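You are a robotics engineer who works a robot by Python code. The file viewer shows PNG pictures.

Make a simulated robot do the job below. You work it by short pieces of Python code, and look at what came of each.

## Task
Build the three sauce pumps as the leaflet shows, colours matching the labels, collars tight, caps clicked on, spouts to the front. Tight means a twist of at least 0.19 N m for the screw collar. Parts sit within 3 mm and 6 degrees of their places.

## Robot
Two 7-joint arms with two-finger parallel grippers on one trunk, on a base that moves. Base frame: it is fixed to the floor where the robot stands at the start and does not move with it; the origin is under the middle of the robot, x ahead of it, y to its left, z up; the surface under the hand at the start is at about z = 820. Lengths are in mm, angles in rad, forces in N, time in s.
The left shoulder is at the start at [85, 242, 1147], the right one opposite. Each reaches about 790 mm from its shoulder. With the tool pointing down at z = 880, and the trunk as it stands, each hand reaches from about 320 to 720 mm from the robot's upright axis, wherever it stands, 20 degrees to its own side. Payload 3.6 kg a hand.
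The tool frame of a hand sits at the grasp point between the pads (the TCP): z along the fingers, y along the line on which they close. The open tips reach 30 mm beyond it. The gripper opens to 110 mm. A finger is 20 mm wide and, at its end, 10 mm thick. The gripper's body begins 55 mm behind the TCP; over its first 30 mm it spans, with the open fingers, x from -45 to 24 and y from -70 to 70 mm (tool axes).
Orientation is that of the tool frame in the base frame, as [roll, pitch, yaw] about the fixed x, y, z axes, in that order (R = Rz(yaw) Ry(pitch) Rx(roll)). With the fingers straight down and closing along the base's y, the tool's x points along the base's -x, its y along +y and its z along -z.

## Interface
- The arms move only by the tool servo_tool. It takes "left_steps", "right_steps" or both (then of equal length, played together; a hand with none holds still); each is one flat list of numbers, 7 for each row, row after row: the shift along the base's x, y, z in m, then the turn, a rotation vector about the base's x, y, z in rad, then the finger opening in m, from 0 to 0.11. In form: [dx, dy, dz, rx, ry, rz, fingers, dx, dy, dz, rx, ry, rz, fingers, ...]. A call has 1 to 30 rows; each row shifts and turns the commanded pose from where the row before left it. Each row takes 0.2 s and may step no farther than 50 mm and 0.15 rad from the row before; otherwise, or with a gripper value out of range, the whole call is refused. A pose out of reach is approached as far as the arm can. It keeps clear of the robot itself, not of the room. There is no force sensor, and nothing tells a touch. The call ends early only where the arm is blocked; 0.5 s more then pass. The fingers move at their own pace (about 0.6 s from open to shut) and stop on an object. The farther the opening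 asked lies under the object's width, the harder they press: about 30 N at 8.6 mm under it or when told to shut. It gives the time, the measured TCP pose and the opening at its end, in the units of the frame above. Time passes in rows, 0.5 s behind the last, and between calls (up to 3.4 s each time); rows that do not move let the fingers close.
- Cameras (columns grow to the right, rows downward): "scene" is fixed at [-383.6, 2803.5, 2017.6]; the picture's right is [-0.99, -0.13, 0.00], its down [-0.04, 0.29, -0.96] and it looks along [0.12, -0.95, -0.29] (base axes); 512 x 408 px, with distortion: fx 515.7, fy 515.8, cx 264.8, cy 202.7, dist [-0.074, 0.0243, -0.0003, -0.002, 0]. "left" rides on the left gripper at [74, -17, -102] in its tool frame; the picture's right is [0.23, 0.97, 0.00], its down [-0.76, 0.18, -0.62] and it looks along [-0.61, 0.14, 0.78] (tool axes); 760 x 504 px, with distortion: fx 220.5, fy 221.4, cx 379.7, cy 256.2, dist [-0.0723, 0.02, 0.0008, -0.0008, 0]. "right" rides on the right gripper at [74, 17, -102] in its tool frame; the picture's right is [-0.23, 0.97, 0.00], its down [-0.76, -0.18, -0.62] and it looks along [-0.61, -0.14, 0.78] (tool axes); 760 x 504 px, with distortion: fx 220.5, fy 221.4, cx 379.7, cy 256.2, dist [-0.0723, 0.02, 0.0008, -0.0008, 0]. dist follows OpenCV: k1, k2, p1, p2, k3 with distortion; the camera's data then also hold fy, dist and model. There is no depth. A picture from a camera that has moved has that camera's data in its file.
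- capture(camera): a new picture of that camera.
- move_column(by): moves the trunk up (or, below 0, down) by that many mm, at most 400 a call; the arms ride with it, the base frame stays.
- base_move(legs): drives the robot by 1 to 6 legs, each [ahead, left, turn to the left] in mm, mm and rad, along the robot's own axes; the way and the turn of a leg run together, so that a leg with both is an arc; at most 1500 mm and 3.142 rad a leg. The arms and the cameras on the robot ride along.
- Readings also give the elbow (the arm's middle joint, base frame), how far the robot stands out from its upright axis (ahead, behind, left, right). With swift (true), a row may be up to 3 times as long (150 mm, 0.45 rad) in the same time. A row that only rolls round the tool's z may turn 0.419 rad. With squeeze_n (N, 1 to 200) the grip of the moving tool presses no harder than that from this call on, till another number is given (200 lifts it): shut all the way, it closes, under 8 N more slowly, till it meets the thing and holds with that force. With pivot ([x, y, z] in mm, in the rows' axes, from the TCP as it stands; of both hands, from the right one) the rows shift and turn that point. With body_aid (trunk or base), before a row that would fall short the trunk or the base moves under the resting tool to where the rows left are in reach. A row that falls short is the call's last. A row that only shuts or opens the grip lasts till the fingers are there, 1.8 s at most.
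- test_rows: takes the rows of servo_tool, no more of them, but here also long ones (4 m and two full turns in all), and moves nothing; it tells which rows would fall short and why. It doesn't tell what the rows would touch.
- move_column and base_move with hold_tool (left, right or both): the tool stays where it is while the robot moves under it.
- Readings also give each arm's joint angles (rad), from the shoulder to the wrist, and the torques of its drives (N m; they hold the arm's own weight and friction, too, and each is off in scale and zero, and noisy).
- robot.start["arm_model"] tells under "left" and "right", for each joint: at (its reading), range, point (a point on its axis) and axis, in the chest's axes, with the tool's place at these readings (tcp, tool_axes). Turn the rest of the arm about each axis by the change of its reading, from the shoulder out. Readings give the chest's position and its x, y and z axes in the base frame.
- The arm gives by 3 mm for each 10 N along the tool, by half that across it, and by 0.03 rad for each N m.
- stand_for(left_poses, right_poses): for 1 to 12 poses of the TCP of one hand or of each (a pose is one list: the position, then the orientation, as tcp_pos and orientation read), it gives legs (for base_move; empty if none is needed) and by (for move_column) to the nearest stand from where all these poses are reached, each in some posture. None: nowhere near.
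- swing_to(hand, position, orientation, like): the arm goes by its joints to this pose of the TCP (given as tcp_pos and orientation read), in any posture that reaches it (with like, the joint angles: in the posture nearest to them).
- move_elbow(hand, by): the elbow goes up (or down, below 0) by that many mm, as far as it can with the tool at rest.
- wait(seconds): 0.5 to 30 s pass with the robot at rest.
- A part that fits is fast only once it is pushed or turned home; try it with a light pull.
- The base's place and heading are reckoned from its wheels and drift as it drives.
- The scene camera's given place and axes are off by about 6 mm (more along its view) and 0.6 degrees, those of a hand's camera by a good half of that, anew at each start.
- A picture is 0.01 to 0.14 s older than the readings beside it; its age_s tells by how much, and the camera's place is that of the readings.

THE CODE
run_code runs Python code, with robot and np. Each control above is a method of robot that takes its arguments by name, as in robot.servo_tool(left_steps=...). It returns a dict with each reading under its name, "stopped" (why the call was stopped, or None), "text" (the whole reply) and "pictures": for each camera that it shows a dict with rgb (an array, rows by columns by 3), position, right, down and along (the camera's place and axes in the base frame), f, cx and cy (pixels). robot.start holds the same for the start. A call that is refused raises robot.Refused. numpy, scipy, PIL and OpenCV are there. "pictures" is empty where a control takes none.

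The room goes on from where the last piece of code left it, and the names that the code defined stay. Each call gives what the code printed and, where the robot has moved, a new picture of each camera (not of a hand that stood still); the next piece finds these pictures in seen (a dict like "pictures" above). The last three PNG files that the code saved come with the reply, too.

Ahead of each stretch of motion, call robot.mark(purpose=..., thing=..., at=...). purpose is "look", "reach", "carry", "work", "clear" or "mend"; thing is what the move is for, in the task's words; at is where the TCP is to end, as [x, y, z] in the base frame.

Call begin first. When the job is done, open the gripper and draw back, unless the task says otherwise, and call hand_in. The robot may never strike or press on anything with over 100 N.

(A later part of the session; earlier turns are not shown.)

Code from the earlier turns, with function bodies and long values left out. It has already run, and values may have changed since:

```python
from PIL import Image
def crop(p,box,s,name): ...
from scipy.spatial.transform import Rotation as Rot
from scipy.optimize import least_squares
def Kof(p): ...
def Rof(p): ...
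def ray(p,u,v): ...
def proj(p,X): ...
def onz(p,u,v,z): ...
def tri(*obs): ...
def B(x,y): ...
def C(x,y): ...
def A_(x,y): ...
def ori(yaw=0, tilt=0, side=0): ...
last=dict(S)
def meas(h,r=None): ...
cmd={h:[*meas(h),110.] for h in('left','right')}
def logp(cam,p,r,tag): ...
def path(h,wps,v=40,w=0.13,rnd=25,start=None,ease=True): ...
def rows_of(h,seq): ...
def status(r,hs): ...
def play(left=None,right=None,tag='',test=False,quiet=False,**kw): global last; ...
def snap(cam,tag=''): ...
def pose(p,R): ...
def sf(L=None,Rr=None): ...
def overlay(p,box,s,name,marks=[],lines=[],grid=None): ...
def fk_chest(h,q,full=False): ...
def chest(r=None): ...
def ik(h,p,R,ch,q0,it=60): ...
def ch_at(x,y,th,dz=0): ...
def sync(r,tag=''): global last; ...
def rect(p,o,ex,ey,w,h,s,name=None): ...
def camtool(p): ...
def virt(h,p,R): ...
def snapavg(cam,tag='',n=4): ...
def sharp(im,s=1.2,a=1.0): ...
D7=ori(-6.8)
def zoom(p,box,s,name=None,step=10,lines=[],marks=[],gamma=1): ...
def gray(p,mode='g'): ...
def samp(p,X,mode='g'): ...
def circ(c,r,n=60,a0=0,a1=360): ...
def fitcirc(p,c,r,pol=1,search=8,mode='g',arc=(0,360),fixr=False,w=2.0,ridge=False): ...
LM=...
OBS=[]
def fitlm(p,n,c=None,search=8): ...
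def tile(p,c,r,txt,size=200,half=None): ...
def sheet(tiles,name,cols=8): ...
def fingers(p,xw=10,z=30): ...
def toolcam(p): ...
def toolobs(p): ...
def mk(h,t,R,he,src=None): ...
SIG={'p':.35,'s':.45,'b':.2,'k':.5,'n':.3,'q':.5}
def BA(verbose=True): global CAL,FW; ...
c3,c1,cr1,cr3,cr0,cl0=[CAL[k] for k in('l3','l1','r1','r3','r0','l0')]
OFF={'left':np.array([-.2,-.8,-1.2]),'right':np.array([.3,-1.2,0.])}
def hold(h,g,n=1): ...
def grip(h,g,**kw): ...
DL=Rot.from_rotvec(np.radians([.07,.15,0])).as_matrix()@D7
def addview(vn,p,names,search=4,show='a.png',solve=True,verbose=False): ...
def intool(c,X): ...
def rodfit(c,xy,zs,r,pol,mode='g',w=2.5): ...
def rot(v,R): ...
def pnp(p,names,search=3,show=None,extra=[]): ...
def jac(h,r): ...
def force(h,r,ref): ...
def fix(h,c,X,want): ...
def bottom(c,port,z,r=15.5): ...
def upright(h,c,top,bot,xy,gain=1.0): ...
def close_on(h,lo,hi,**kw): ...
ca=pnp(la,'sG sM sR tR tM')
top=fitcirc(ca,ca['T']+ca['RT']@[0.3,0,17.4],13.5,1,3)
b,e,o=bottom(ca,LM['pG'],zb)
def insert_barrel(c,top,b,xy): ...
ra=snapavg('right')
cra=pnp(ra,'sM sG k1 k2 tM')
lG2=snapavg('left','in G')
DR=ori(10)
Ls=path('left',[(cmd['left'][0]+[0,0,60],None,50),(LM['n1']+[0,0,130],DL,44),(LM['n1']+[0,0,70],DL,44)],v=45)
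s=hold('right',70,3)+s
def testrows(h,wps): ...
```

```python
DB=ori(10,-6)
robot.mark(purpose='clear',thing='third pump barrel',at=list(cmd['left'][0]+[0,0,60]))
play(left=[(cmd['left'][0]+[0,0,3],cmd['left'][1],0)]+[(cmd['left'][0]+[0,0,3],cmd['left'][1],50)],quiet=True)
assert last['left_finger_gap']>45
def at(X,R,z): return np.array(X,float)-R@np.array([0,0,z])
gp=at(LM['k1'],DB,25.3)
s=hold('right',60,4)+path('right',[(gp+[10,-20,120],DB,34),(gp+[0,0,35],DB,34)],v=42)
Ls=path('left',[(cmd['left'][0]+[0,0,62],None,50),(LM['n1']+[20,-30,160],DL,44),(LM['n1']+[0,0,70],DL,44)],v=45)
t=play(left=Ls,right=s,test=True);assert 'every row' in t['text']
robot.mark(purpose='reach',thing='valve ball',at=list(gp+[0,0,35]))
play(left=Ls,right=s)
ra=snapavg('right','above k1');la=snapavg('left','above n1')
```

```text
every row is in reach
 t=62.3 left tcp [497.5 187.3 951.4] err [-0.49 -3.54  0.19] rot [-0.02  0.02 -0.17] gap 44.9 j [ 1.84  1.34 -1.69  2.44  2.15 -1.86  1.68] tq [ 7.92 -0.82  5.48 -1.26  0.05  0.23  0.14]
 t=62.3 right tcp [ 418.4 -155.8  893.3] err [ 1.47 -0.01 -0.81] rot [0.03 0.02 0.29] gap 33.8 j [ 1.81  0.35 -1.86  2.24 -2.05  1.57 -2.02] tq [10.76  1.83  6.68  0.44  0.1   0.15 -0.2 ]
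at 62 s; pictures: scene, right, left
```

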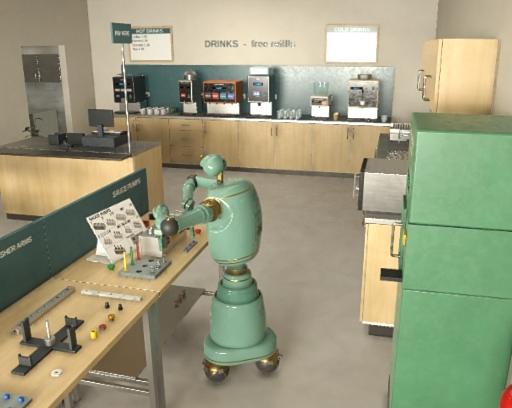

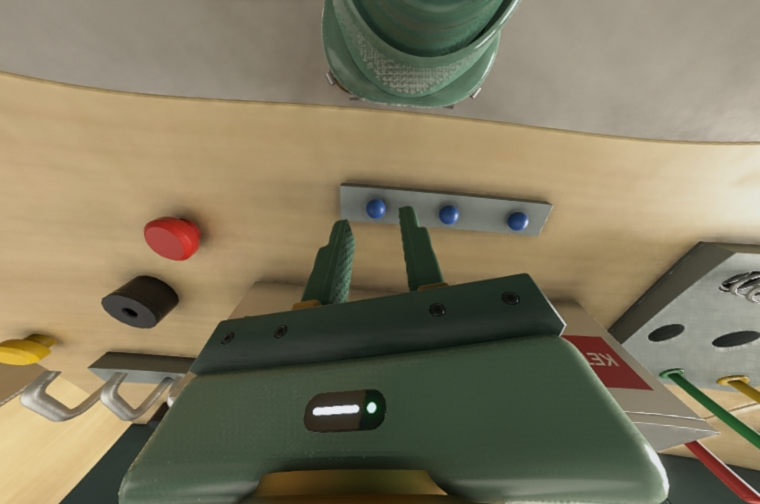

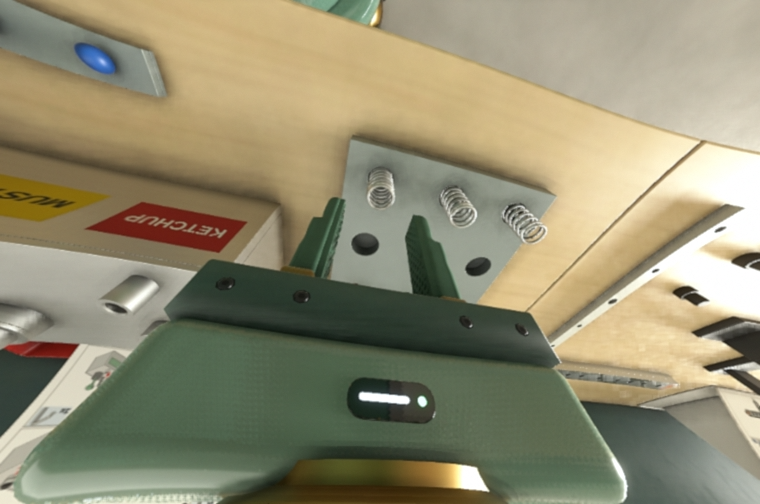

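```python
def fitball(c,X,r=7.6,search=4,mode='b',pol=-1):
    X=np.array(X,float);d=X-c['position'];d/=np.linalg.norm(d);e1=np.cross(d,[0,1,0]);e1/=np.linalg.norm(e1);e2=np.cross(d,e1)
    a=np.linspace(0,2*np.pi,40,endpoint=False);dirs=np.outer(np.cos(a),e1)+np.outer(np.sin(a),e2)
    if search:
        g=np.arange(-search,search+.1,.7);off=np.array([i*e1+j*e2 for i in g for j in g])
        sc_=pol*(samp(c,X+off[:,None]+dirs*(r+1),mode)-samp(c,X+off[:,None]+dirs*(r-1.5),mode));X=X+off[sc_.mean(1).argmax()]
    for it in range(3):
        t=np.arange(-2.3,2.31,.1);prof=samp(c,X+dirs[:,None]*(r+t)[None,:,None],mode);gr=pol*(prof[:,6:]-prof[:,:-6]);k=gr.argmax(1);st=gr.max(1)
        ok=(k>0)&(k<gr.shape[1]-1)&(st>.3*np.median(st))
        if ok.sum()<10: return X,r,9.
        E=np.stack([np.cos(a),np.sin(a)],1)*(r+t[3:-3][k])[:,None]
        s=least_squares(lambda x:np.linalg.norm(E[ok]-x[:2],axis=1)-x[2],[0,0,r],loss='soft_l1',f_scale=.25)
        X=X+s.x[0]*e1+s.x[1]*e2;r=s.x[2]
    return X,r,float(np.sqrt(np.mean(s.fun**2)))
_fl=fitlm
def fitlm(p,n,c=None,search=8):
    if n[0]=='k': return fitball(p,LM[n] if c is None else c,7.6,search)
    return _fl(p,n,c,search)
for o in OBS:
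    if o[1][0]=='k' and o[0] in CAL:
        X,r,e=fitball(CAL[o[0]],LM[o[1]]);o[2]=proj(CAL[o[0]],X)[0];o[3]=e
SIG['k']=.35
addview('lN',la,'n1 n2 n3 k3',solve=False,show='b.png')
cra=addview('rK',ra,'k1 k2 k3',verbose=True)
print([fitball(cra,LM[k]) for k in('k1','k2','k3')],intool(cra,LM['k1']))
```

```text
rms [0.3, 0.61, 0.48] base [0.45 0.79] -0.1102838276077433 finger [ 9.54 30.04  0.46]
left [-0.53  2.98 -0.66] [ 0.34 -0.44 -0.16] sd [0.46 0.24 0.82] [0.07 0.13 0.08]
right [ 2.55  3.67 -0.45] [-0.12 -0.29  0.03] sd [0.47 0.27 0.82] [0.08 0.13 0.07]
r0 fit-reading [ 0.69 -0.06  0.52] fit-cam [-0.33 -0.46 -1.03] fit-cmd  rot [ 0.01 -0.01 -0.1 ]
l0 fit-reading [ 0.79 -0.14  0.51] fit-cam [1.21 0.56 0.41] fit-cmd  rot [-0.17  0.01 -0.19]
r1 fit-reading [ 0.48  0.21 -0.77] fit-cam [-1.77 -0.45 -0.5 ] fit-cmd  rot [-0.04  0.01  0.02]
l1 fit-reading [ 0.05 -1.55 -0.64] fit-cam [0.88 1.14 0.23] fit-cmd  rot [ 0.06 -0.05 -0.01]
r3 fit-reading [ 1.47  0.36 -0.35] fit-cam [-0.89 -0.64  0.8 ] fit-cmd [ 0.27 -1.34 -0.15] rot [ 0.06 -0.12  0.18]
l3 fit-reading [-0.43 -0.73  0.11] fit-cam [-0.03  0.37 -0.41] fit-cmd [-0.13 -0.93 -1.29] rot [-0.13 -0.26 -0.13]
l4 fit-reading [-0.58 -0.65 -0.06] fit-cam [ 0.01 -0.59 -0.32] fit-cmd [ 0.56 -0.82 -1.33] rot [0.03 0.1  0.03]
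r5 fit-reading [ 1.1   0.4  -0.45] fit-cam [-1.22 -0.6   0.76] fit-cmd [ 0.1  -1.3  -0.15] rot [0.04 0.08 0.09]
l5 fit-reading [-0.65 -0.03  0.21] fit-cam [ 1.26  0.39 -0.11] fit-cmd [-1.1  -1.39  0.01] rot [ 0.07 -0.23 -0.01]
lG fit-reading [-0.19  0.53 -0.28] fit-cam [1.13 0.14 0.97] fit-cmd [-1.03 -1.93  1.82] rot [ 0.05 -0.2  -0.24]
rG fit-reading [ 0.91  0.52 -0.19] fit-cam [-1.13 -0.2   0.51] fit-cmd [-0.39 -1.38 -0.89] rot [0.07 0.1  0.09]
lN fit-reading [-0.75  0.14 -0.97] fit-cam [0.77 1.02 0.75] fit-cmd [-1.24 -3.4  -0.78] rot [-0.01  0.06 -0.17]
rK fit-reading [0.29 0.64 0.35] fit-cam [-0.75 -0.48 -0.1 ] fit-cmd [ 1.76  0.63 -0.46] rot [0.07 0.05 0.25]
pR [630.42   2.7  952.  ] [0.62 0.42 0.94]
pM [ 615.3  -121.5   951.96] [0.6  0.4  0.94]
pG [ 599.83 -245.45  951.98] [0.66 0.43 0.94]
sR [561.09  11.25 964.15] [0.55 0.39 0.93]
sM [ 545.84 -112.71  964.1 ] [0.54 0.36 0.92]
sG [ 530.37 -236.76  964.12] [0.59 0.38 0.93]
b2 [586.09 254.94 939.69] [0.65 0.48 0.99]
b3 [595.29 329.42 939.7 ] [0.71 0.63 0.99]
k1 [ 414.72 -156.43  833.95] [0.61 0.41 1.05]
k2 [422.08 -96.77 833.95] [0.61 0.42 1.05]
k3 [429.48 -37.31 833.94] [0.61 0.45 1.04]
n1 [497.97 190.58 881.23] [0.61 0.41 1.15]
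n2 [507.08 265.16 881.3 ] [0.66 0.54 1.15]
n3 [516.39 340.25 881.3 ] [0.71 0.76 1.16]
b1 [576.96 180.5  939.7 ] [0.6  0.38 0.99]
tM [ 614.5  -121.86  971.32] [0.85 0.84 1.41]
[(array([ 414.76, -156.37,  833.96]), np.float64(7.6018354232638075), 0.20881009945801088), (array([422.05, -96.83, 833.91]), np.float64(7.653457629067434), 0.18926700532692237), (array([429.49, -37.35, 833.91]), np.float64(7.566585278766002), 0.4867005842869221)] [-2.16 -0.62 59.8 ]
at 62 s; pictures: b.png, a.png
```

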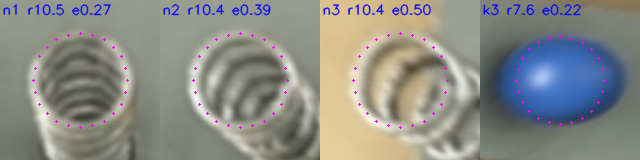

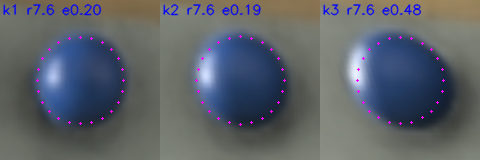

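```python
LM['tR']=fitlm(CAL['lG'],'tR',np.r_[LM['tR'][:2],LM['tM'][2]],2)[0];LM['tG']=np.r_[LM['pG'][:2],LM['tM'][2]]
def take_ball(c,k,port):
    tp=fix('right',c,LM[k],[0,0,25.5])
    robot.mark(purpose='reach',thing='valve ball',at=list(tp))
    play(right=path('right',[(tp,None,28)],v=14));close_on('right',12,17,squeeze_n=12)
    p=cmd['right'][0];tp=LM[port]+[0,0,36]-OFF['right']
    robot.mark(purpose='carry',thing='valve ball',at=list(tp))
    s=path('right',[(p+[8,0,60],DB,0),(p+[40,0,175],ori(0,-2),0),(tp+[0,0,28],D7,0),(tp,D7,0)],v=40,rnd=25)
    play(right=s)
OFF['right']=np.array([.5,0,-.3])
take_ball(cra,'k1','tG')
ra=snapavg('right','ball over G');cra=pnp(ra,'sG sM tM tR',show='b.png')
bl=fitball(cra,cra['T']+cra['RT']@[0,0,25.5]);print(bl,intool(cra,bl[0]),fitcirc(cra,LM['tG'],13.5,1,2,arc=(110,240),fixr=True),LM['tG'])
zoom(cra,(330,160,430,260),9,'a.png',lines=[circ(LM['tG'],13.5,24)]);
```

```text
t=63.4 right tcp [ 416.5 -156.9  861.7] err [ 0.89 -0.28  1.93] rot [-0.01  0.19  0.17] gap 28.0 j [ 1.75  0.33 -1.93  2.21 -2.13  1.53 -2.  ] tq [10.91  1.23  5.6   1.12  0.05  0.08 -0.11]
 t=64.5 right tcp [ 416.3 -155.8  860.6] err [0.69 0.82 0.83] rot [ 0.   -0.22  0.18] gap 14.6 j [ 1.75  0.33 -1.93  2.22 -2.14  1.53 -1.99] tq [10.35  1.31  5.71  0.3  -0.08 -0.04 -0.24]
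 t=67.1 right tcp [ 600.2 -245.8 1008.2] err [ 0.87 -0.35  0.58] rot [ 0.15 -0.02 -0.22] gap 14.6 j [ 2.06  0.53 -1.81  1.75 -1.86  1.75 -2.51] tq [13.39  0.46  7.73 -1.93 -0.05  0.04 -0.16]
 pnp right T [ 599.99 -246.54 1007.19] T-cmd [ 0.66 -1.09 -0.43] rot-cmd [ 0.09 -0.08 -0.15] n 3 res [0.6 0.5 0.3]
(array([ 600.02, -247.04,  981.81]), np.float64(7.321133785400274), 0.5146493493952661) [-0.06 -0.53 25.38] (array([ 597.87, -246.73,  971.32]), 13.5, 1.1551390836410553) [ 599.83 -245.45  971.32]
at 67 s; pictures: scene, right, b.png, a.png
```

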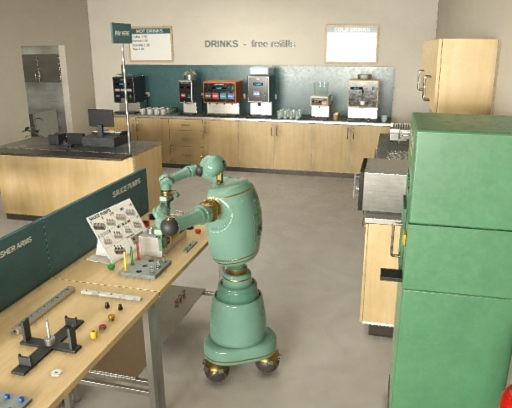

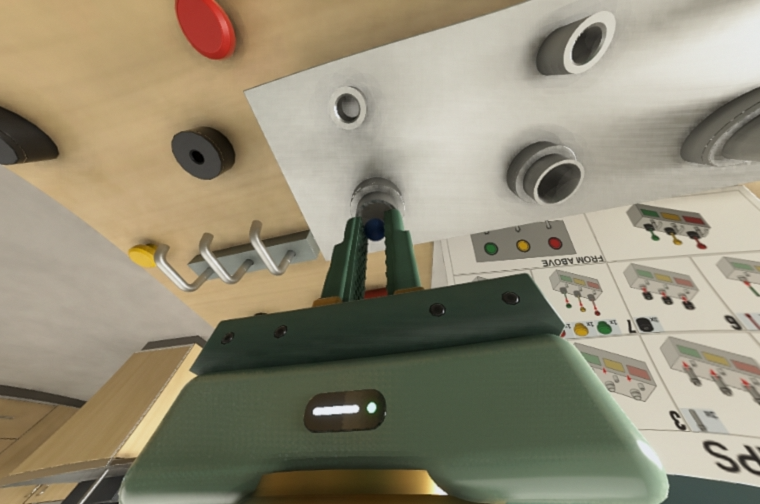

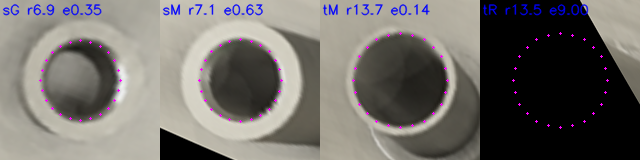

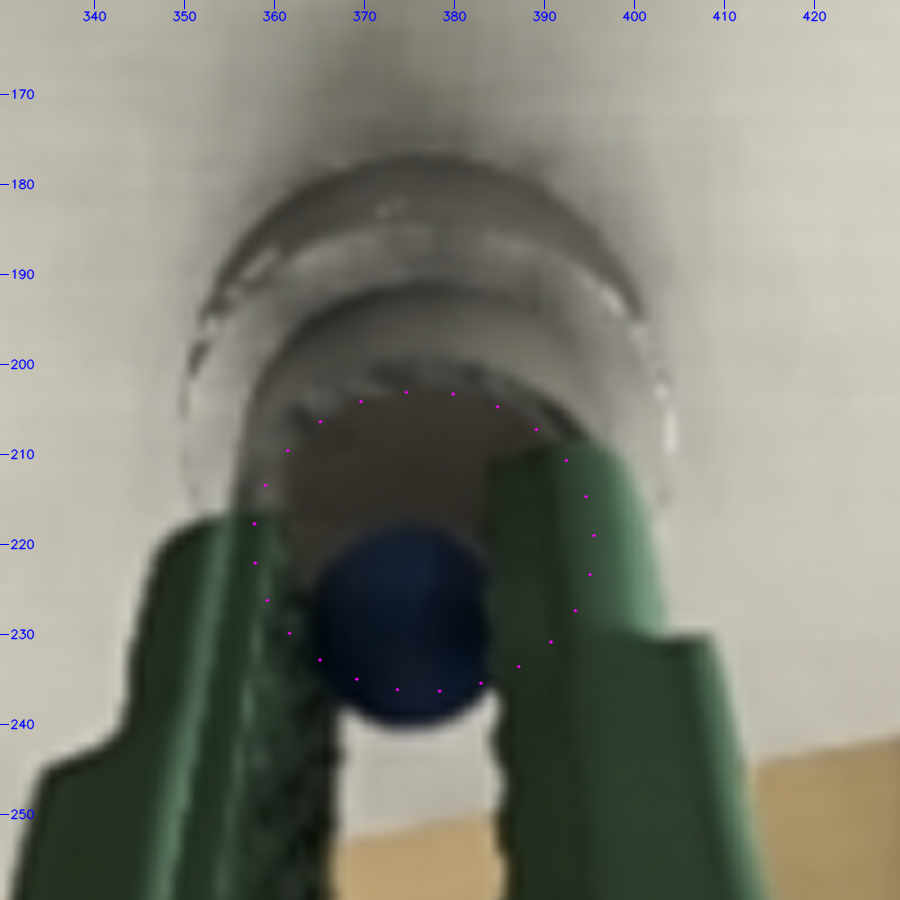

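```python
def drop_ball(c,port):
    tp=fix('right',c,LM[port]+[0,0,6.8],[0,-.3,25.4])
    play(right=[(tp,D7,0),(tp,D7,0)],quiet=True)
    robot.mark(purpose='clear',thing='valve ball',at=list(tp+[0,0,25]))
    play(right=hold('right',30));assert last['right_finger_gap']>25
def to_ball(k):
    p=cmd['right'][0];gp=at(LM[k],DB,25.3)-OFF['right']
    robot.mark(purpose='reach',thing='valve ball',at=list(gp+[0,0,25]))
    play(right=path('right',[(p+[0,0,26],D7,32),(gp+[35,0,172],ori(0,-2),32),(gp+[4,0,70],DB,32),(gp+[0,0,22],DB,32)],v=40,rnd=22))
    ra=snapavg('right','above '+k);return ra
drop_ball(cra,'tG')
rb=snapavg('right');zoom(rb,(330,160,430,260),6,'a.png')
ra=to_ball('k2');cra=pnp(ra,'k2 k3');print(intool(cra,LM['k2']))
```

```text
t=68.2 right tcp [ 598.8 -245.1 1003.6] err [-0.37 -1.   -0.36] rot [ 0.05  0.11 -0.11] gap 29.5 j [ 2.05  0.53 -1.81  1.75 -1.86  1.74 -2.5 ] tq [13.89  1.21  7.48 -1.53  0.    0.11 -0.13]
 t=71.5 right tcp [422.9 -95.3 882. ] err [-1.29  1.01  0.59] rot [-0.19 -0.08  0.14] gap 31.7 j [ 1.78  0.14 -1.85  2.08 -2.04  1.57 -1.98] tq [11.43  2.13  6.86  0.36  0.09  0.18 -0.17]
 pnp right T [424.6  -95.76 881.82] T-cmd [0.41 0.55 0.41] rot-cmd [-0.21 -0.07  0.13] n 2 res [0.6 0.9]
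[-2.34 -0.37 47.89]
at 72 s; pictures: scene, right, a.png
```

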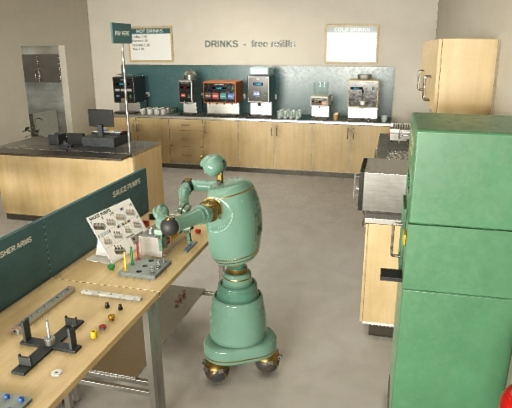

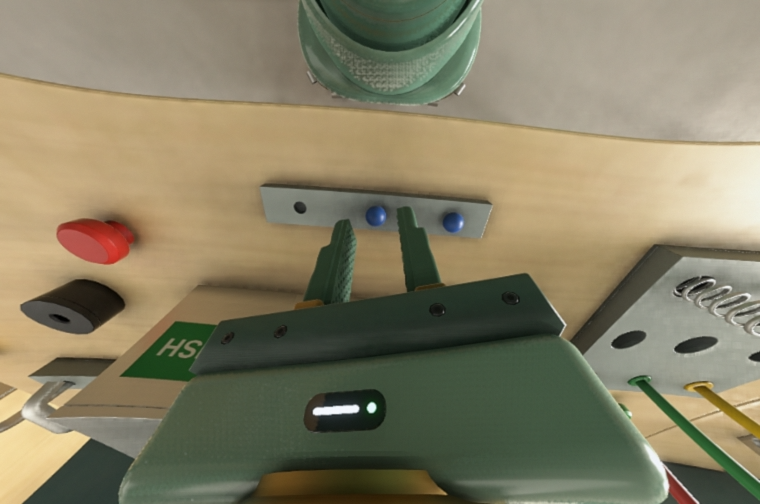

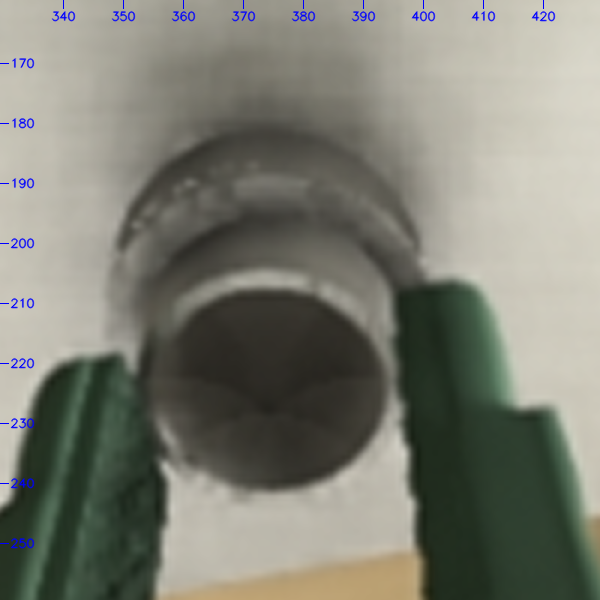

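```python
cb=pnp(rb,'sG sM tM');f=fitlm(cb,'tG',search=2);print(f);LM['tG']=f[0]
take_ball(cra,'k2','tM')
ra=snapavg('right','ball over M');cra=pnp(ra,'sG sM sR tG tR',show='b.png')
bl=fitball(cra,cra['T']+cra['RT']@[0,0,25.5]);print(bl,intool(cra,bl[0]),LM['tM'])
assert np.linalg.norm(intool(cra,bl[0])-[0,0,25.5])<2.5 and np.linalg.norm((bl[0]-LM['tM'])[:2])<4
drop_ball(cra,'tM')
rb=snapavg('right');zoom(rb,(330,160,430,260),6,'a.png')
ra=to_ball('k3');cra=pnp(ra,'k3');print(intool(cra,LM['k3']))
```

```text
pnp right T [ 598.97 -244.34 1003.05] T-cmd [-0.2  -0.24 -0.91] rot-cmd [ 0.01 -0.01 -0.08] n 3 res [0.6 1.  0.8]
(array([ 599.71, -245.08,  971.32]), np.float64(13.602725791664348), 0.27095793462888773)
 t=72.4 right tcp [424.1 -97.2 860.6] err [-0.17 -0.45  1.7 ] rot [-0.07 -0.11  0.18] gap 28.8 j [ 1.74  0.13 -1.89  2.06 -2.08  1.53 -1.96] tq [ 9.87  0.83  5.88 -0.03 -0.03 -0.06 -0.18]
 t=73.6 right tcp [424.  -97.  860.5] err [-0.27 -0.25  1.6 ] rot [ 0.11 -0.43  0.29] gap 14.7 j [ 1.74  0.13 -1.89  2.06 -2.09  1.53 -1.96] tq [10.04  0.96  6.02  0.93  0.32  0.12 -0.16]
 t=76.2 right tcp [ 613.  -123.5 1006.2] err [-1.   -1.64 -1.42] rot [-0.2   0.02  0.01] gap 14.7 j [ 2.03  0.17 -1.76  1.51 -1.83  1.75 -2.39] tq [14.38  2.92  7.44 -1.83 -0.07  0.09 -0.07]
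 pnp right T [ 613.79 -124.67 1006.74] T-cmd [-0.22 -2.81 -0.88] rot-cmd [-0.11  0.07 -0.14] n 5 res [1.6 0.6 0.8 0.5 0.5]
(array([ 613.23, -125.  ,  981.01]), np.float64(7.211013996977417), 0.4530828191320061) [ 0.48 -0.34 25.74] [ 614.5  -121.86  971.32]
 t=77.3 right tcp [ 613.3 -120.8 1003. ] err [-1.48 -2.09 -1.4 ] rot [-0.2   0.08  0.01] gap 29.6 j [ 2.02  0.16 -1.76  1.5  -1.83  1.74 -2.39] tq [14.43  2.02  7.21 -1.97  0.    0.16 -0.16]
 t=80.0 right tcp [429.5 -36.1 880.7] err [-2.09  0.75 -0.7 ] rot [-0.35  0.13  0.27] gap 31.8 j [ 1.77 -0.05 -1.83  1.88 -1.99  1.57 -1.99] tq [10.74  1.46  7.69 -0.07  0.    0.07 -0.13]
 pnp right T [431.32 -35.42 880.52] T-cmd [-0.27  1.43 -0.88] rot-cmd [-0.29  0.1   0.21] n 1 res [0.3]
[-2.86 -1.31 46.55]
at 80 s; pictures: scene, right, b.png, a.png
```

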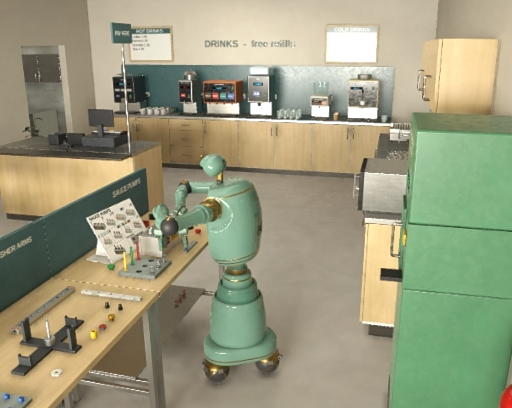

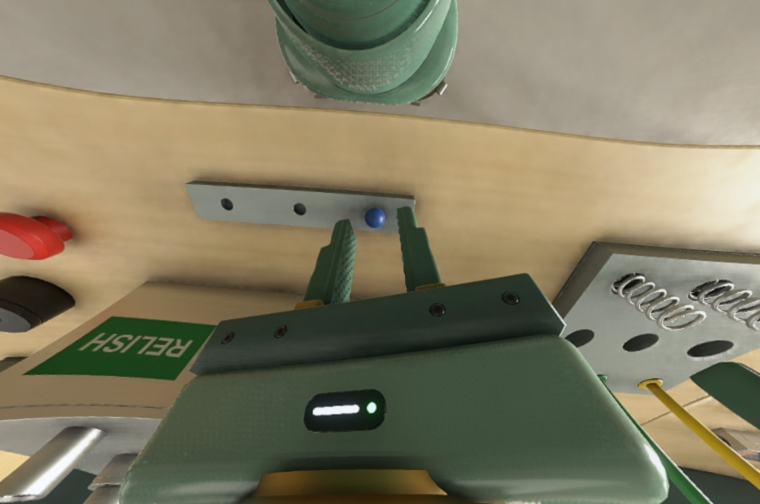

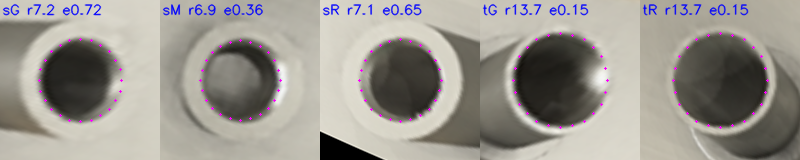

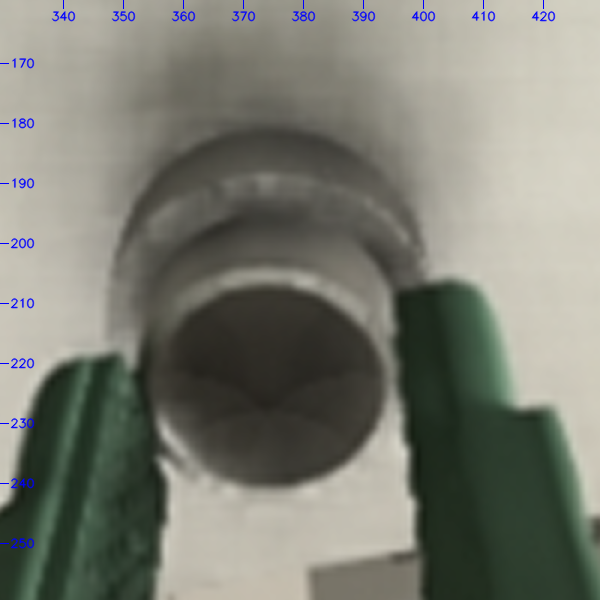

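```python
gp=at(LM['k3'],DB,25.5)
t=testrows('right',[(gp,DB),(gp+[8,0,60],DB),(gp+[40,0,175],ori(0,-2)),(LM['tR']+[0,0,64],D7),(LM['tR']+[0,0,32],D7)]);print(t);assert 'every row' in t
OFF['right']=np.array([-.3,-2.8,-.9])
take_ball(cra,'k3','tR')
ra=snapavg('right','ball over R');cra=pnp(ra,'sM sR tM',show='b.png')
bl=fitball(cra,cra['T']+cra['RT']@[0,0,25.5]);print(bl,intool(cra,bl[0]),LM['tR'])
assert np.linalg.norm(intool(cra,bl[0])-[0,0,25.5])<2.5 and np.linalg.norm((bl[0]-LM['tR'])[:2])<4
drop_ball(cra,'tR')
rb=snapavg('right');zoom(rb,(330,160,430,260),6,'a.png');
```

```text
every row is in reach
 t=80.8 right tcp [431.3 -39.1 861.3] err [-1.12 -0.97  1.13] rot [-0.35  0.13  0.27] gap 28.6 j [ 1.74 -0.06 -1.87  1.86 -2.02  1.53 -1.98] tq [ 9.89  1.57  5.75  0.24 -0.32 -0.06 -0.2 ]
 t=82.0 right tcp [431.3 -39.2 861.2] err [-1.12 -1.07  1.03] rot [ 0.02 -0.33  0.29] gap 14.6 j [ 1.74 -0.05 -1.87  1.87 -2.02  1.53 -1.98] tq [ 9.86  1.12  6.08 -0.33 -0.09  0.01 -0.2 ]
 t=84.6 right tcp [ 627.9    3.3 1008.4] err [-2.86 -1.55  0.18] rot [ 0.03 -0.06  0.06] gap 14.6 j [ 2.01 -0.27 -1.77  1.   -1.77  1.79 -2.48] tq [13.62  4.34  6.31 -2.06 -0.05  0.04 -0.17]
 pnp right T [ 628.53    3.85 1008.82] T-cmd [-2.22 -1.    0.6 ] rot-cmd [-0.07 -0.01  0.05] n 3 res [2.2 0.3 0.7]
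(array([627.61,   3.64, 982.83]), np.float64(7.285806784298814), 0.5413564825709236) [ 0.9  -0.28 25.99] [630.46   2.05 971.32]
 t=85.7 right tcp [ 631.8    2.5 1003.4] err [-0.91 -0.88  0.47] rot [0.04 0.05 0.12] gap 29.5 j [ 2.   -0.27 -1.78  0.99 -1.77  1.78 -2.49] tq [13.58  3.91  5.96 -1.67  0.1   0.08 -0.09]
at 86 s; pictures: scene, right, b.png, a.png
```

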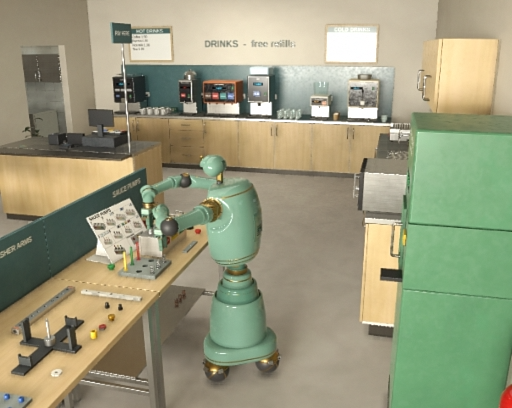

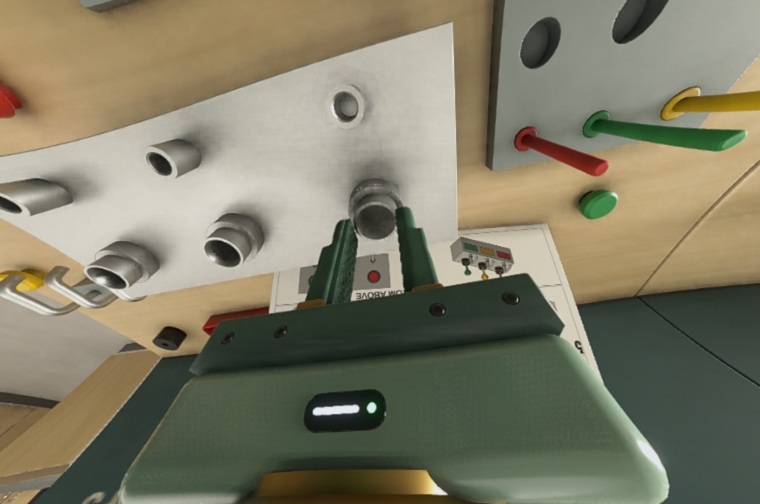

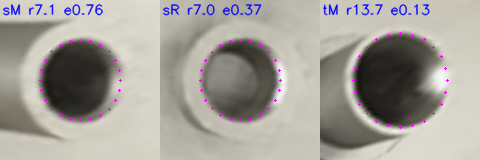

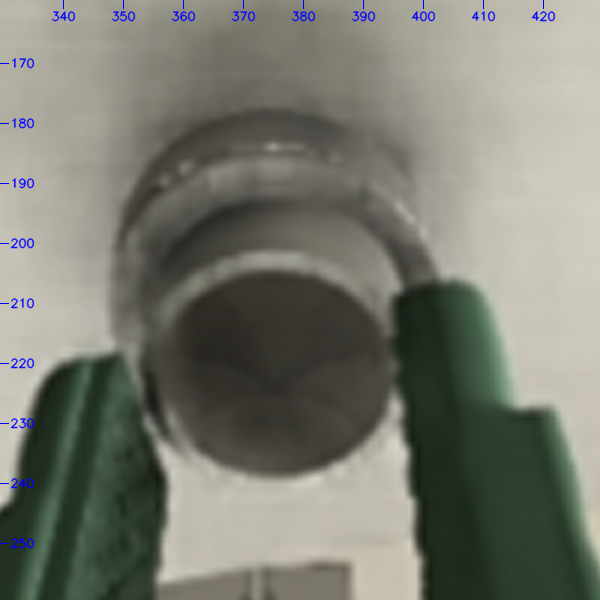

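```python
rR=rb;cR=pnp(rb,'sM sR tM tG tR')
for p,R in(([470,-430,1070],ori(-7,0,15)),([470,-430,1070],ori(-12,0,20))):
    print(ik('right',p,R,chest(),last['right_joint angles']),proj(virt('right',p,R),[LM['tR'],LM['tM'],LM['tG'],LM['tR']+[0,0,80]]).round().tolist())
SB=([470,-430,1070],ori(-10,0,18))
cN=CAL['lN'];tp=fix('left',cN,LM['n1'],[0,0,17])
s=path('right',[(cmd['right'][0]+[0,0,45],D7,40),(SB[0],SB[1],70)],v=45,rnd=22)
Ls=hold('left',40,max(0,len(s)-6))+path('left',[(tp,DL,38)],v=14)
t=play(left=Ls,right=s,test=True);assert 'every row' in t['text']
robot.mark(purpose='reach',thing='spring',at=list(tp))
play(left=Ls,right=s)
la=snapavg('left','at n1');ca=pnp(la,'n1 n2 n3');print(intool(ca,LM['n1']));zoom(ca,(320,160,440,270),8,'a.png');
```

```text
pnp right T [ 631.8     1.98 1002.94] T-cmd [-0.91 -1.4   0.01] rot-cmd [-0.   -0.01  0.19] n 5 res [2.4 0.9 1.  0.7 0.9]
(array([ 2.09,  1.37, -1.56,  2.11, -1.81,  2.01, -3.  ]), np.float64(0.001150237128779159), np.float64(0.15050741332552917), array([ 226.74, -624.33, 1173.97])) [[670.0, 167.0], [596.0, 193.0], [521.0, 221.0], [792.0, 178.0]]
(array([ 1.98,  1.42, -1.45,  2.12, -1.75,  1.93, -2.92]), np.float64(8.163514517232825e-14), np.float64(9.760660276135208e-15), array([ 213.72, -626.87, 1164.3 ])) [[648.0, 135.0], [582.0, 168.0], [512.0, 204.0], [759.0, 134.0]]
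every row is in reach
 t=89.1 left tcp [498.6 192.  899.8] err [-0.67 -1.96  0.79] rot [-0.13 -0.37 -0.17] gap 37.7 j [ 1.69  1.34 -1.73  2.41  1.92 -1.72  1.6 ] tq [7.73 0.93 5.59 0.29 0.   0.22 0.16]
 t=89.1 right tcp [ 468.6 -430.4 1069.5] err [-1.4 -0.4 -0.5] rot [ 0.14 -0.02 -0.23] gap 69.8 j [ 2.16  1.41 -1.65  2.12 -1.75  1.93 -2.94] tq [ 6.44 -2.7   6.83 -1.16  0.13  0.1  -0.12]
 pnp left T [499.55 191.84 898.71] T-cmd [ 0.28 -2.12 -0.3 ] rot-cmd [-0.17 -0.33 -0.2 ] n 3 res [0.3 0.2 0.4]
[ 1.48 -1.43 17.48]
at 89 s; pictures: scene, right, left, a.png
```

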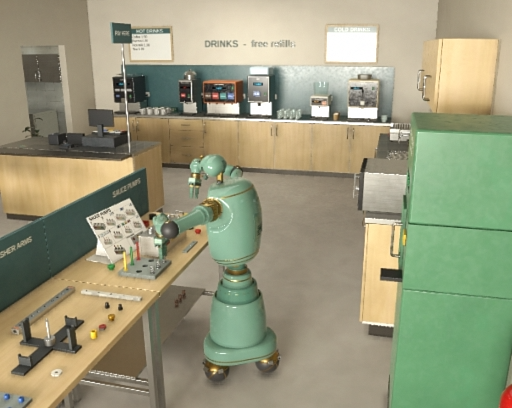

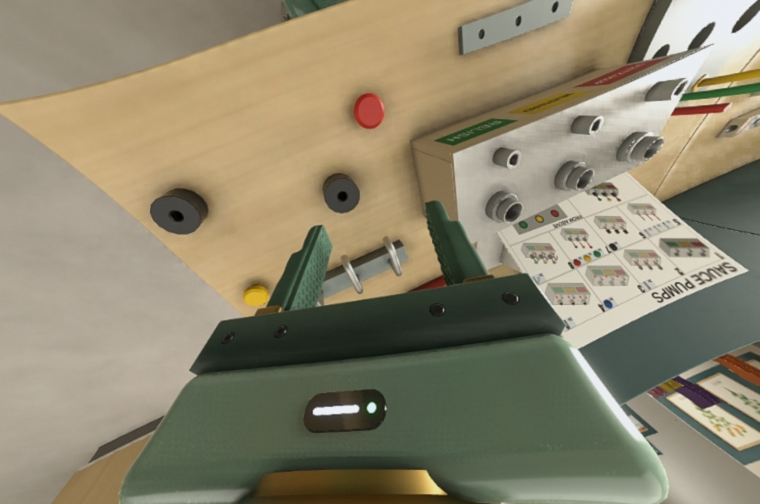

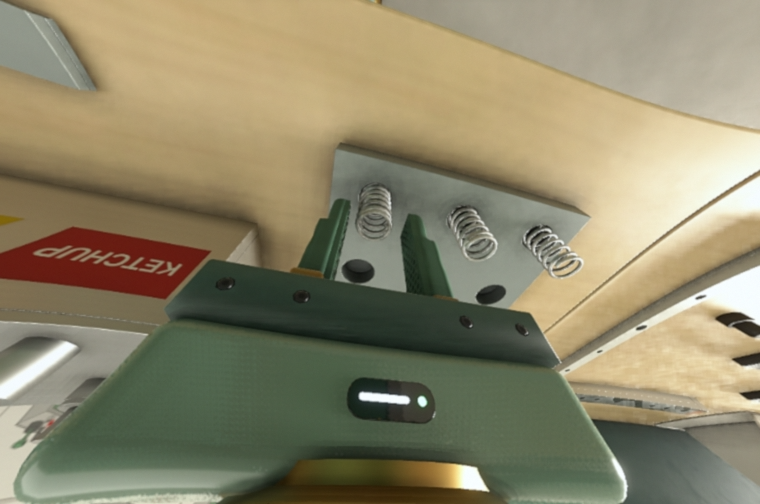

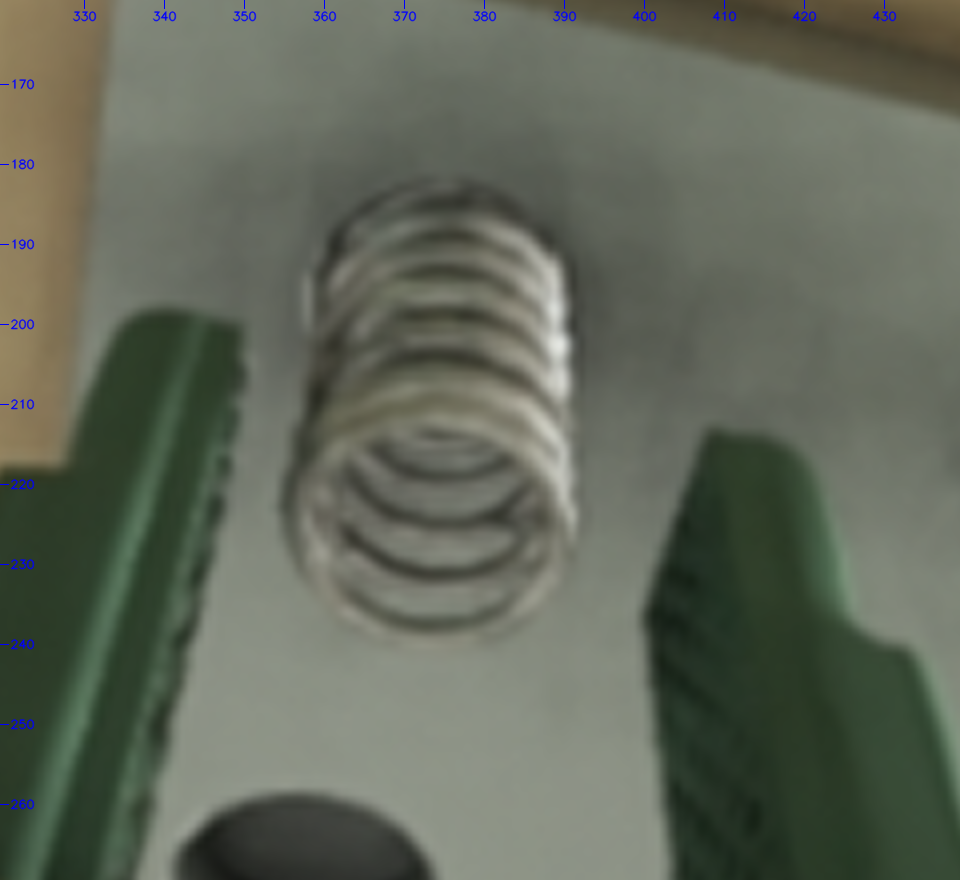

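```python
def take_spring(c,k,port,off):
    tp=fix('left',c,LM[k],[0,0,17])
    robot.mark(purpose='reach',thing='spring',at=list(tp))
    play(left=path('left',[(tp,None,34)],v=14),quiet=True);close_on('left',19,25,squeeze_n=10)
    p=cmd['left'][0];tp=np.r_[LM[port][:2],1058]-off
    robot.mark(purpose='carry',thing='spring',at=list(tp))
    s=path('left',[(p+[0,0,24],None,0)],v=12,ease=False)
    s+=path('left',[(p+[15,0,180],None,0),(tp+[0,0,24],None,0),(tp,None,0)],v=42,rnd=28,start=s[-1])
    play(left=s)
take_spring(ca,'n1','tR',np.array([-.5,-2,0.5]))
la=snapavg('left','spring over R');ca=pnp(la,'sR sM tM tG n2');ra=snapavg('right');cra=pnp(ra,'sG sM sR tG tM')
ax=ca['T']+np.outer([17,76],ca['RT'][:,2])
A=zoom(ca,(340,150,420,250),9,lines=[circ(a,10.6,16) for a in ax]);Bz=zoom(cra,(620,110,700,210),9,lines=[circ(a,10.6,16) for a in ax])
Image.fromarray(np.hstack([A,Bz])).save('a.png');print(ax,LM['tR'])
```

```text
t=91.0 left tcp [496.5 190.3 899.2] err [-1.13 -2.42  0.68] rot [-0.17 -0.2   0.06] gap 23.7 j [ 1.68  1.34 -1.73  2.41  1.92 -1.72  1.62] tq [8.76 0.84 5.61 0.07 0.1  0.11 0.11]
 t=94.1 left tcp [ 632.3    1.9 1057.4] err [ 1.34 -2.15 -0.1 ] rot [-0.1  -0.09  0.06] gap 23.6 j [ 2.01  0.55 -1.59  1.7   2.48 -2.03  1.84] tq [15.28  0.03  7.28 -2.17  0.01  0.28  0.02]
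 pnp left T [ 631.53    1.7  1057.41] T-cmd [ 0.58 -2.35 -0.09] rot-cmd [-0.04 -0.07  0.14] n 5 res [1.1 2.2 1.1 0.1 0.6]
 pnp right T [ 469.49 -429.83 1069.16] T-cmd [-0.51  0.17 -0.84] rot-cmd [-0.07 -0.07 -0.26] n 5 res [0.2 0.3 0.8 0.5 0.3]
[[ 631.51    1.7  1040.41]
 [ 631.42    1.73  981.41]] [630.46   2.05 971.32]
at 94 s; pictures: scene, left, a.png
```

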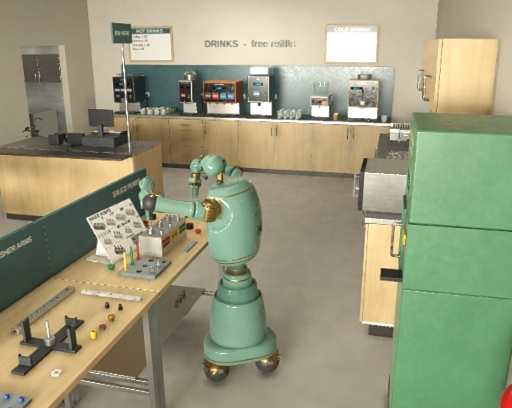

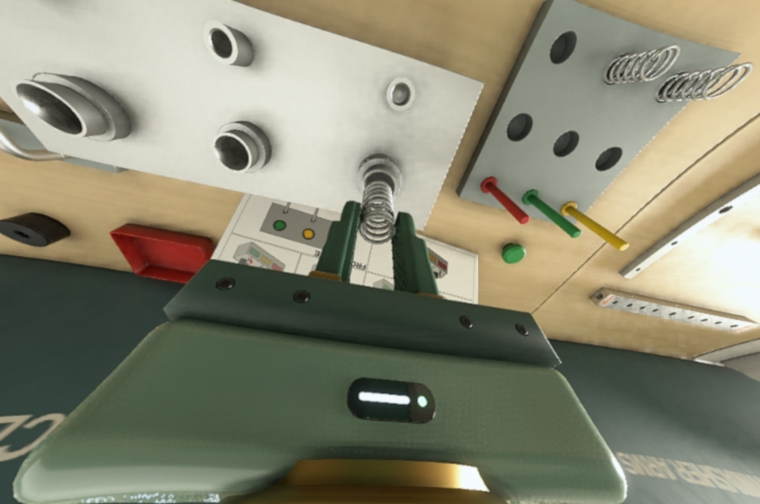

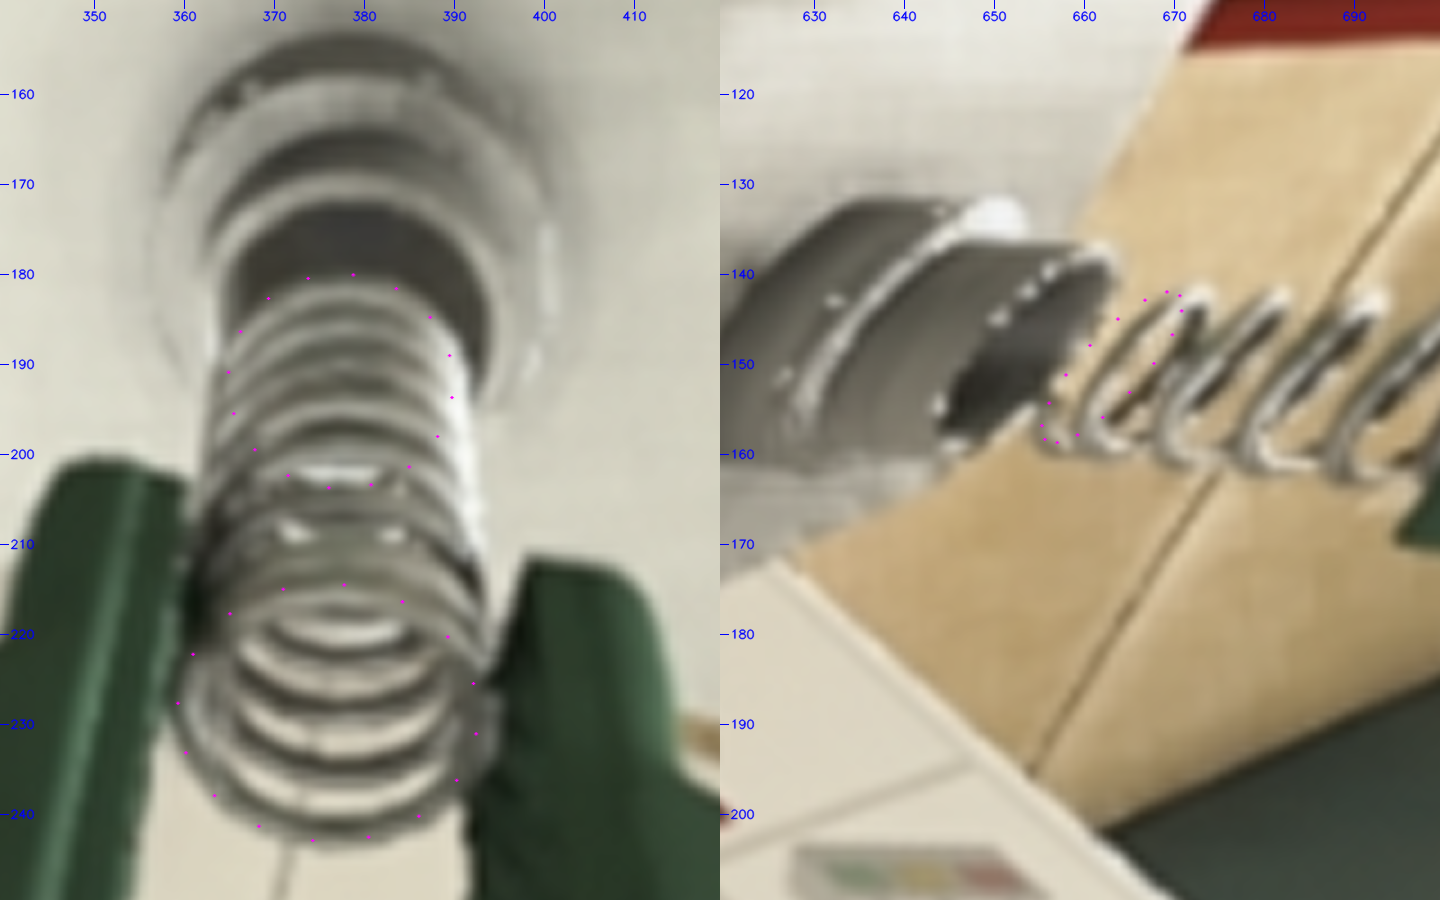

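```python
def spring_bottom(c):
    g=c['T']+c['RT']@[0,0,74.5]
    b,_,e=fitcirc(c,g,11.7,-1,3,arc=(125,225),fixr=True);print(' spring bottom',b,round(e,2),'in tool',intool(c,b));return b
def put_spring(c,b,port):
    ref=last;p,R,_=cmd['left'];oz=c['T'][2]-p[2];q=p[:2]+(LM[port]-b)[:2];dz=b[2]-1.5-971.3
    r=play(left=[(np.r_[q,p[2]-z],R,0) for z in(1.5,dz-3,dz+1,dz+7)]);F=force('left',r,ref);print('F',F)
    assert r['left_tcp_pos'][2]-cmd['left'][0][2]-oz<3.5 and F[2]>-6
    play(left=path('left',[(np.r_[q,1004-oz],R,0)],v=18),quiet=True)
    robot.mark(purpose='clear',thing='spring',at=list(np.r_[q,1030]))
    play(left=hold('left',38));assert last['left_finger_gap']>33
b=spring_bottom(ca)
put_spring(ca,b,'tR')
lb=snapavg('left');zoom(lb,(330,160,430,260),7,'a.png');
```

```text
spring bottom [632.43   2.7  982.91] 0.22 in tool [-0.89  1.07 74.5 ]
 t=95.2 left tcp [ 629.4    2.1 1039.8] err [ 0.42 -1.3  -0.59] rot [-0.11 -0.2   0.06] gap 23.6 j [ 1.97  0.56 -1.6   1.73  2.43 -1.99  1.84] tq [15.62 -0.66  7.22 -2.04  0.16  0.25  0.06]
F [-0.28 -1.36  0.75  0.4   0.14  0.04]
 t=97.0 left tcp [ 630.5    0.9 1004.9] err [ 1.52 -2.5   0.81] rot [-0.17 -0.2   0.06] gap 37.8 j [ 1.89  0.56 -1.61  1.75  2.32 -1.93  1.82] tq [15.17 -0.73  7.29 -2.07  0.05  0.2   0.04]
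at 97 s; pictures: scene, left, a.png
```

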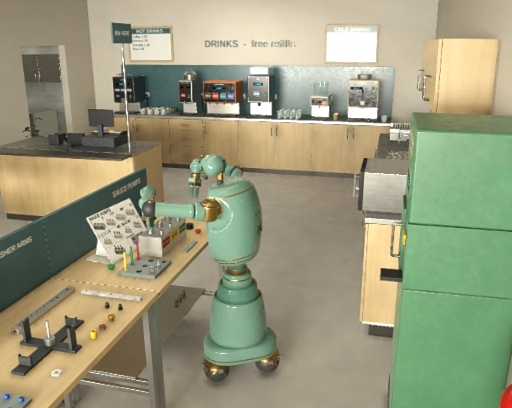

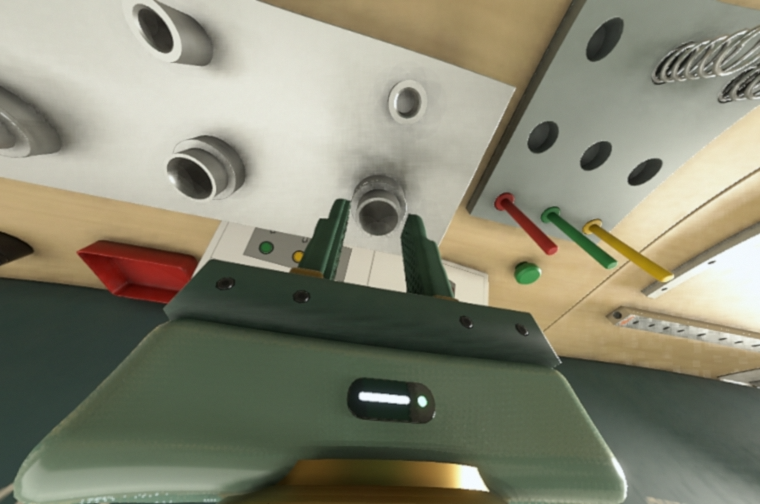

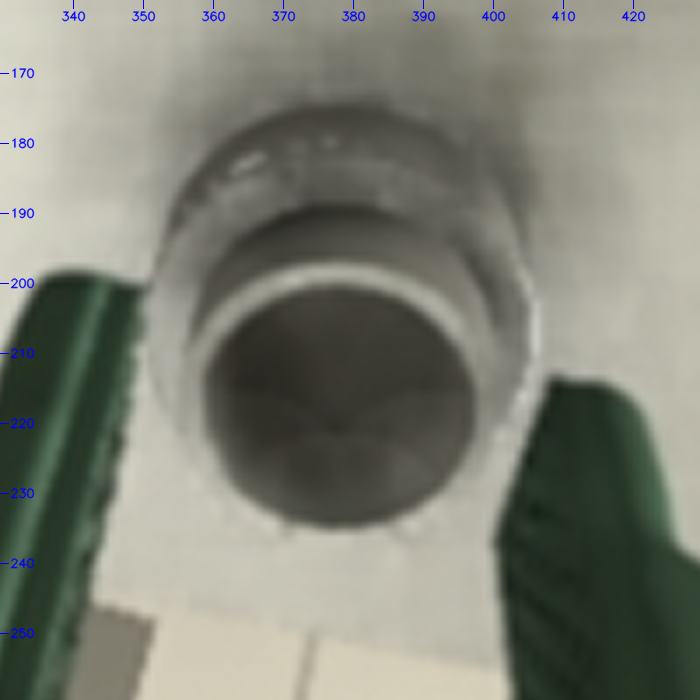

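```python
def to_spring(k,off):
    p=cmd['left'][0];gp=LM[k]+[0,0,17]-off
    robot.mark(purpose='reach',thing='spring',at=list(gp))
    mid=np.array([540,140,1030.])
    play(left=path('left',[(p+[0,0,24],DL,38),(mid,DL,38),(gp+[0,0,70],DL,38),(gp+[0,0,22],DL,38)],v=42,rnd=22))
    return snapavg('left','above '+k)
def look_spring(port,names,box):
    global ca,cra
    la=snapavg('left','spring over '+port);ca=pnp(la,names);ra=snapavg('right');cra=pnp(ra,'sG sM sR')
    b=spring_bottom(ca);print(LM[port])
    A=zoom(ca,(340,150,420,250),8,lines=[circ(b,11.7,20)]);Bz=zoom(cra,box,8,lines=[circ(b,11.7,20)])
    Image.fromarray(np.hstack([A,Bz])).save('a.png');return b
la=to_spring('n2',np.array([0,-2,0.]));ca=pnp(la,'n2 n3');print(intool(ca,LM['n2']))
take_spring(ca,'n2','tM',np.array([0,-2.5,1]))
b=look_spring('tM','sR sM sG tR tG',(555,130,635,230))
```

```text
t=99.6 left tcp [508.7 266.3 918.5] err [ 1.62 -0.86 -1.8 ] rot [0.04 0.01 0.  ] gap 37.8 j [ 1.71  1.55 -1.68  2.31  2.01 -1.76  1.31] tq [ 7.07  0.7   6.38 -0.07  0.12  0.18  0.13]
 pnp left T [508.52 266.57 919.44] T-cmd [ 1.44 -0.6  -0.87] rot-cmd [ 0.07  0.03 -0.01] n 2 res [0.5 0.4]
[ 1.14 -1.64 38.13]
 t=101.8 left tcp [505.4 265.3 900.1] err [-0.3  -0.42  0.93] rot [0.04 0.01 0.06] gap 24.0 j [ 1.66  1.54 -1.71  2.31  1.93 -1.69  1.29] tq [ 6.29  0.53  5.75 -0.21  0.13  0.16  0.1 ]
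 t=105.7 left tcp [ 612.4 -120.3 1055.2] err [-2.1  -0.94 -1.8 ] rot [0.17 0.11 0.  ] gap 23.9 j [ 1.95  0.19 -1.51  1.47  2.46 -2.08  2.  ] tq [16.17  1.2   7.11 -1.96  0.05  0.29  0.06]
 pnp left T [ 614.3  -120.06 1055.53] T-cmd [-0.2  -0.7  -1.47] rot-cmd [ 0.16  0.05 -0.01] n 5 res [0.1 0.5 0.7 0.1 0.4]
 pnp right T [ 469.18 -430.18 1068.75] T-cmd [-0.82 -0.18 -1.25] rot-cmd [ 0.04 -0.04 -0.25] n 3 res [1.3 0.1 0.4]
 spring bottom [ 615.97 -118.64  981.03] 0.33 in tool [-1.78  1.34 74.5 ]
[ 614.5  -121.86  971.32]
at 106 s; pictures: scene, left, a.png
```

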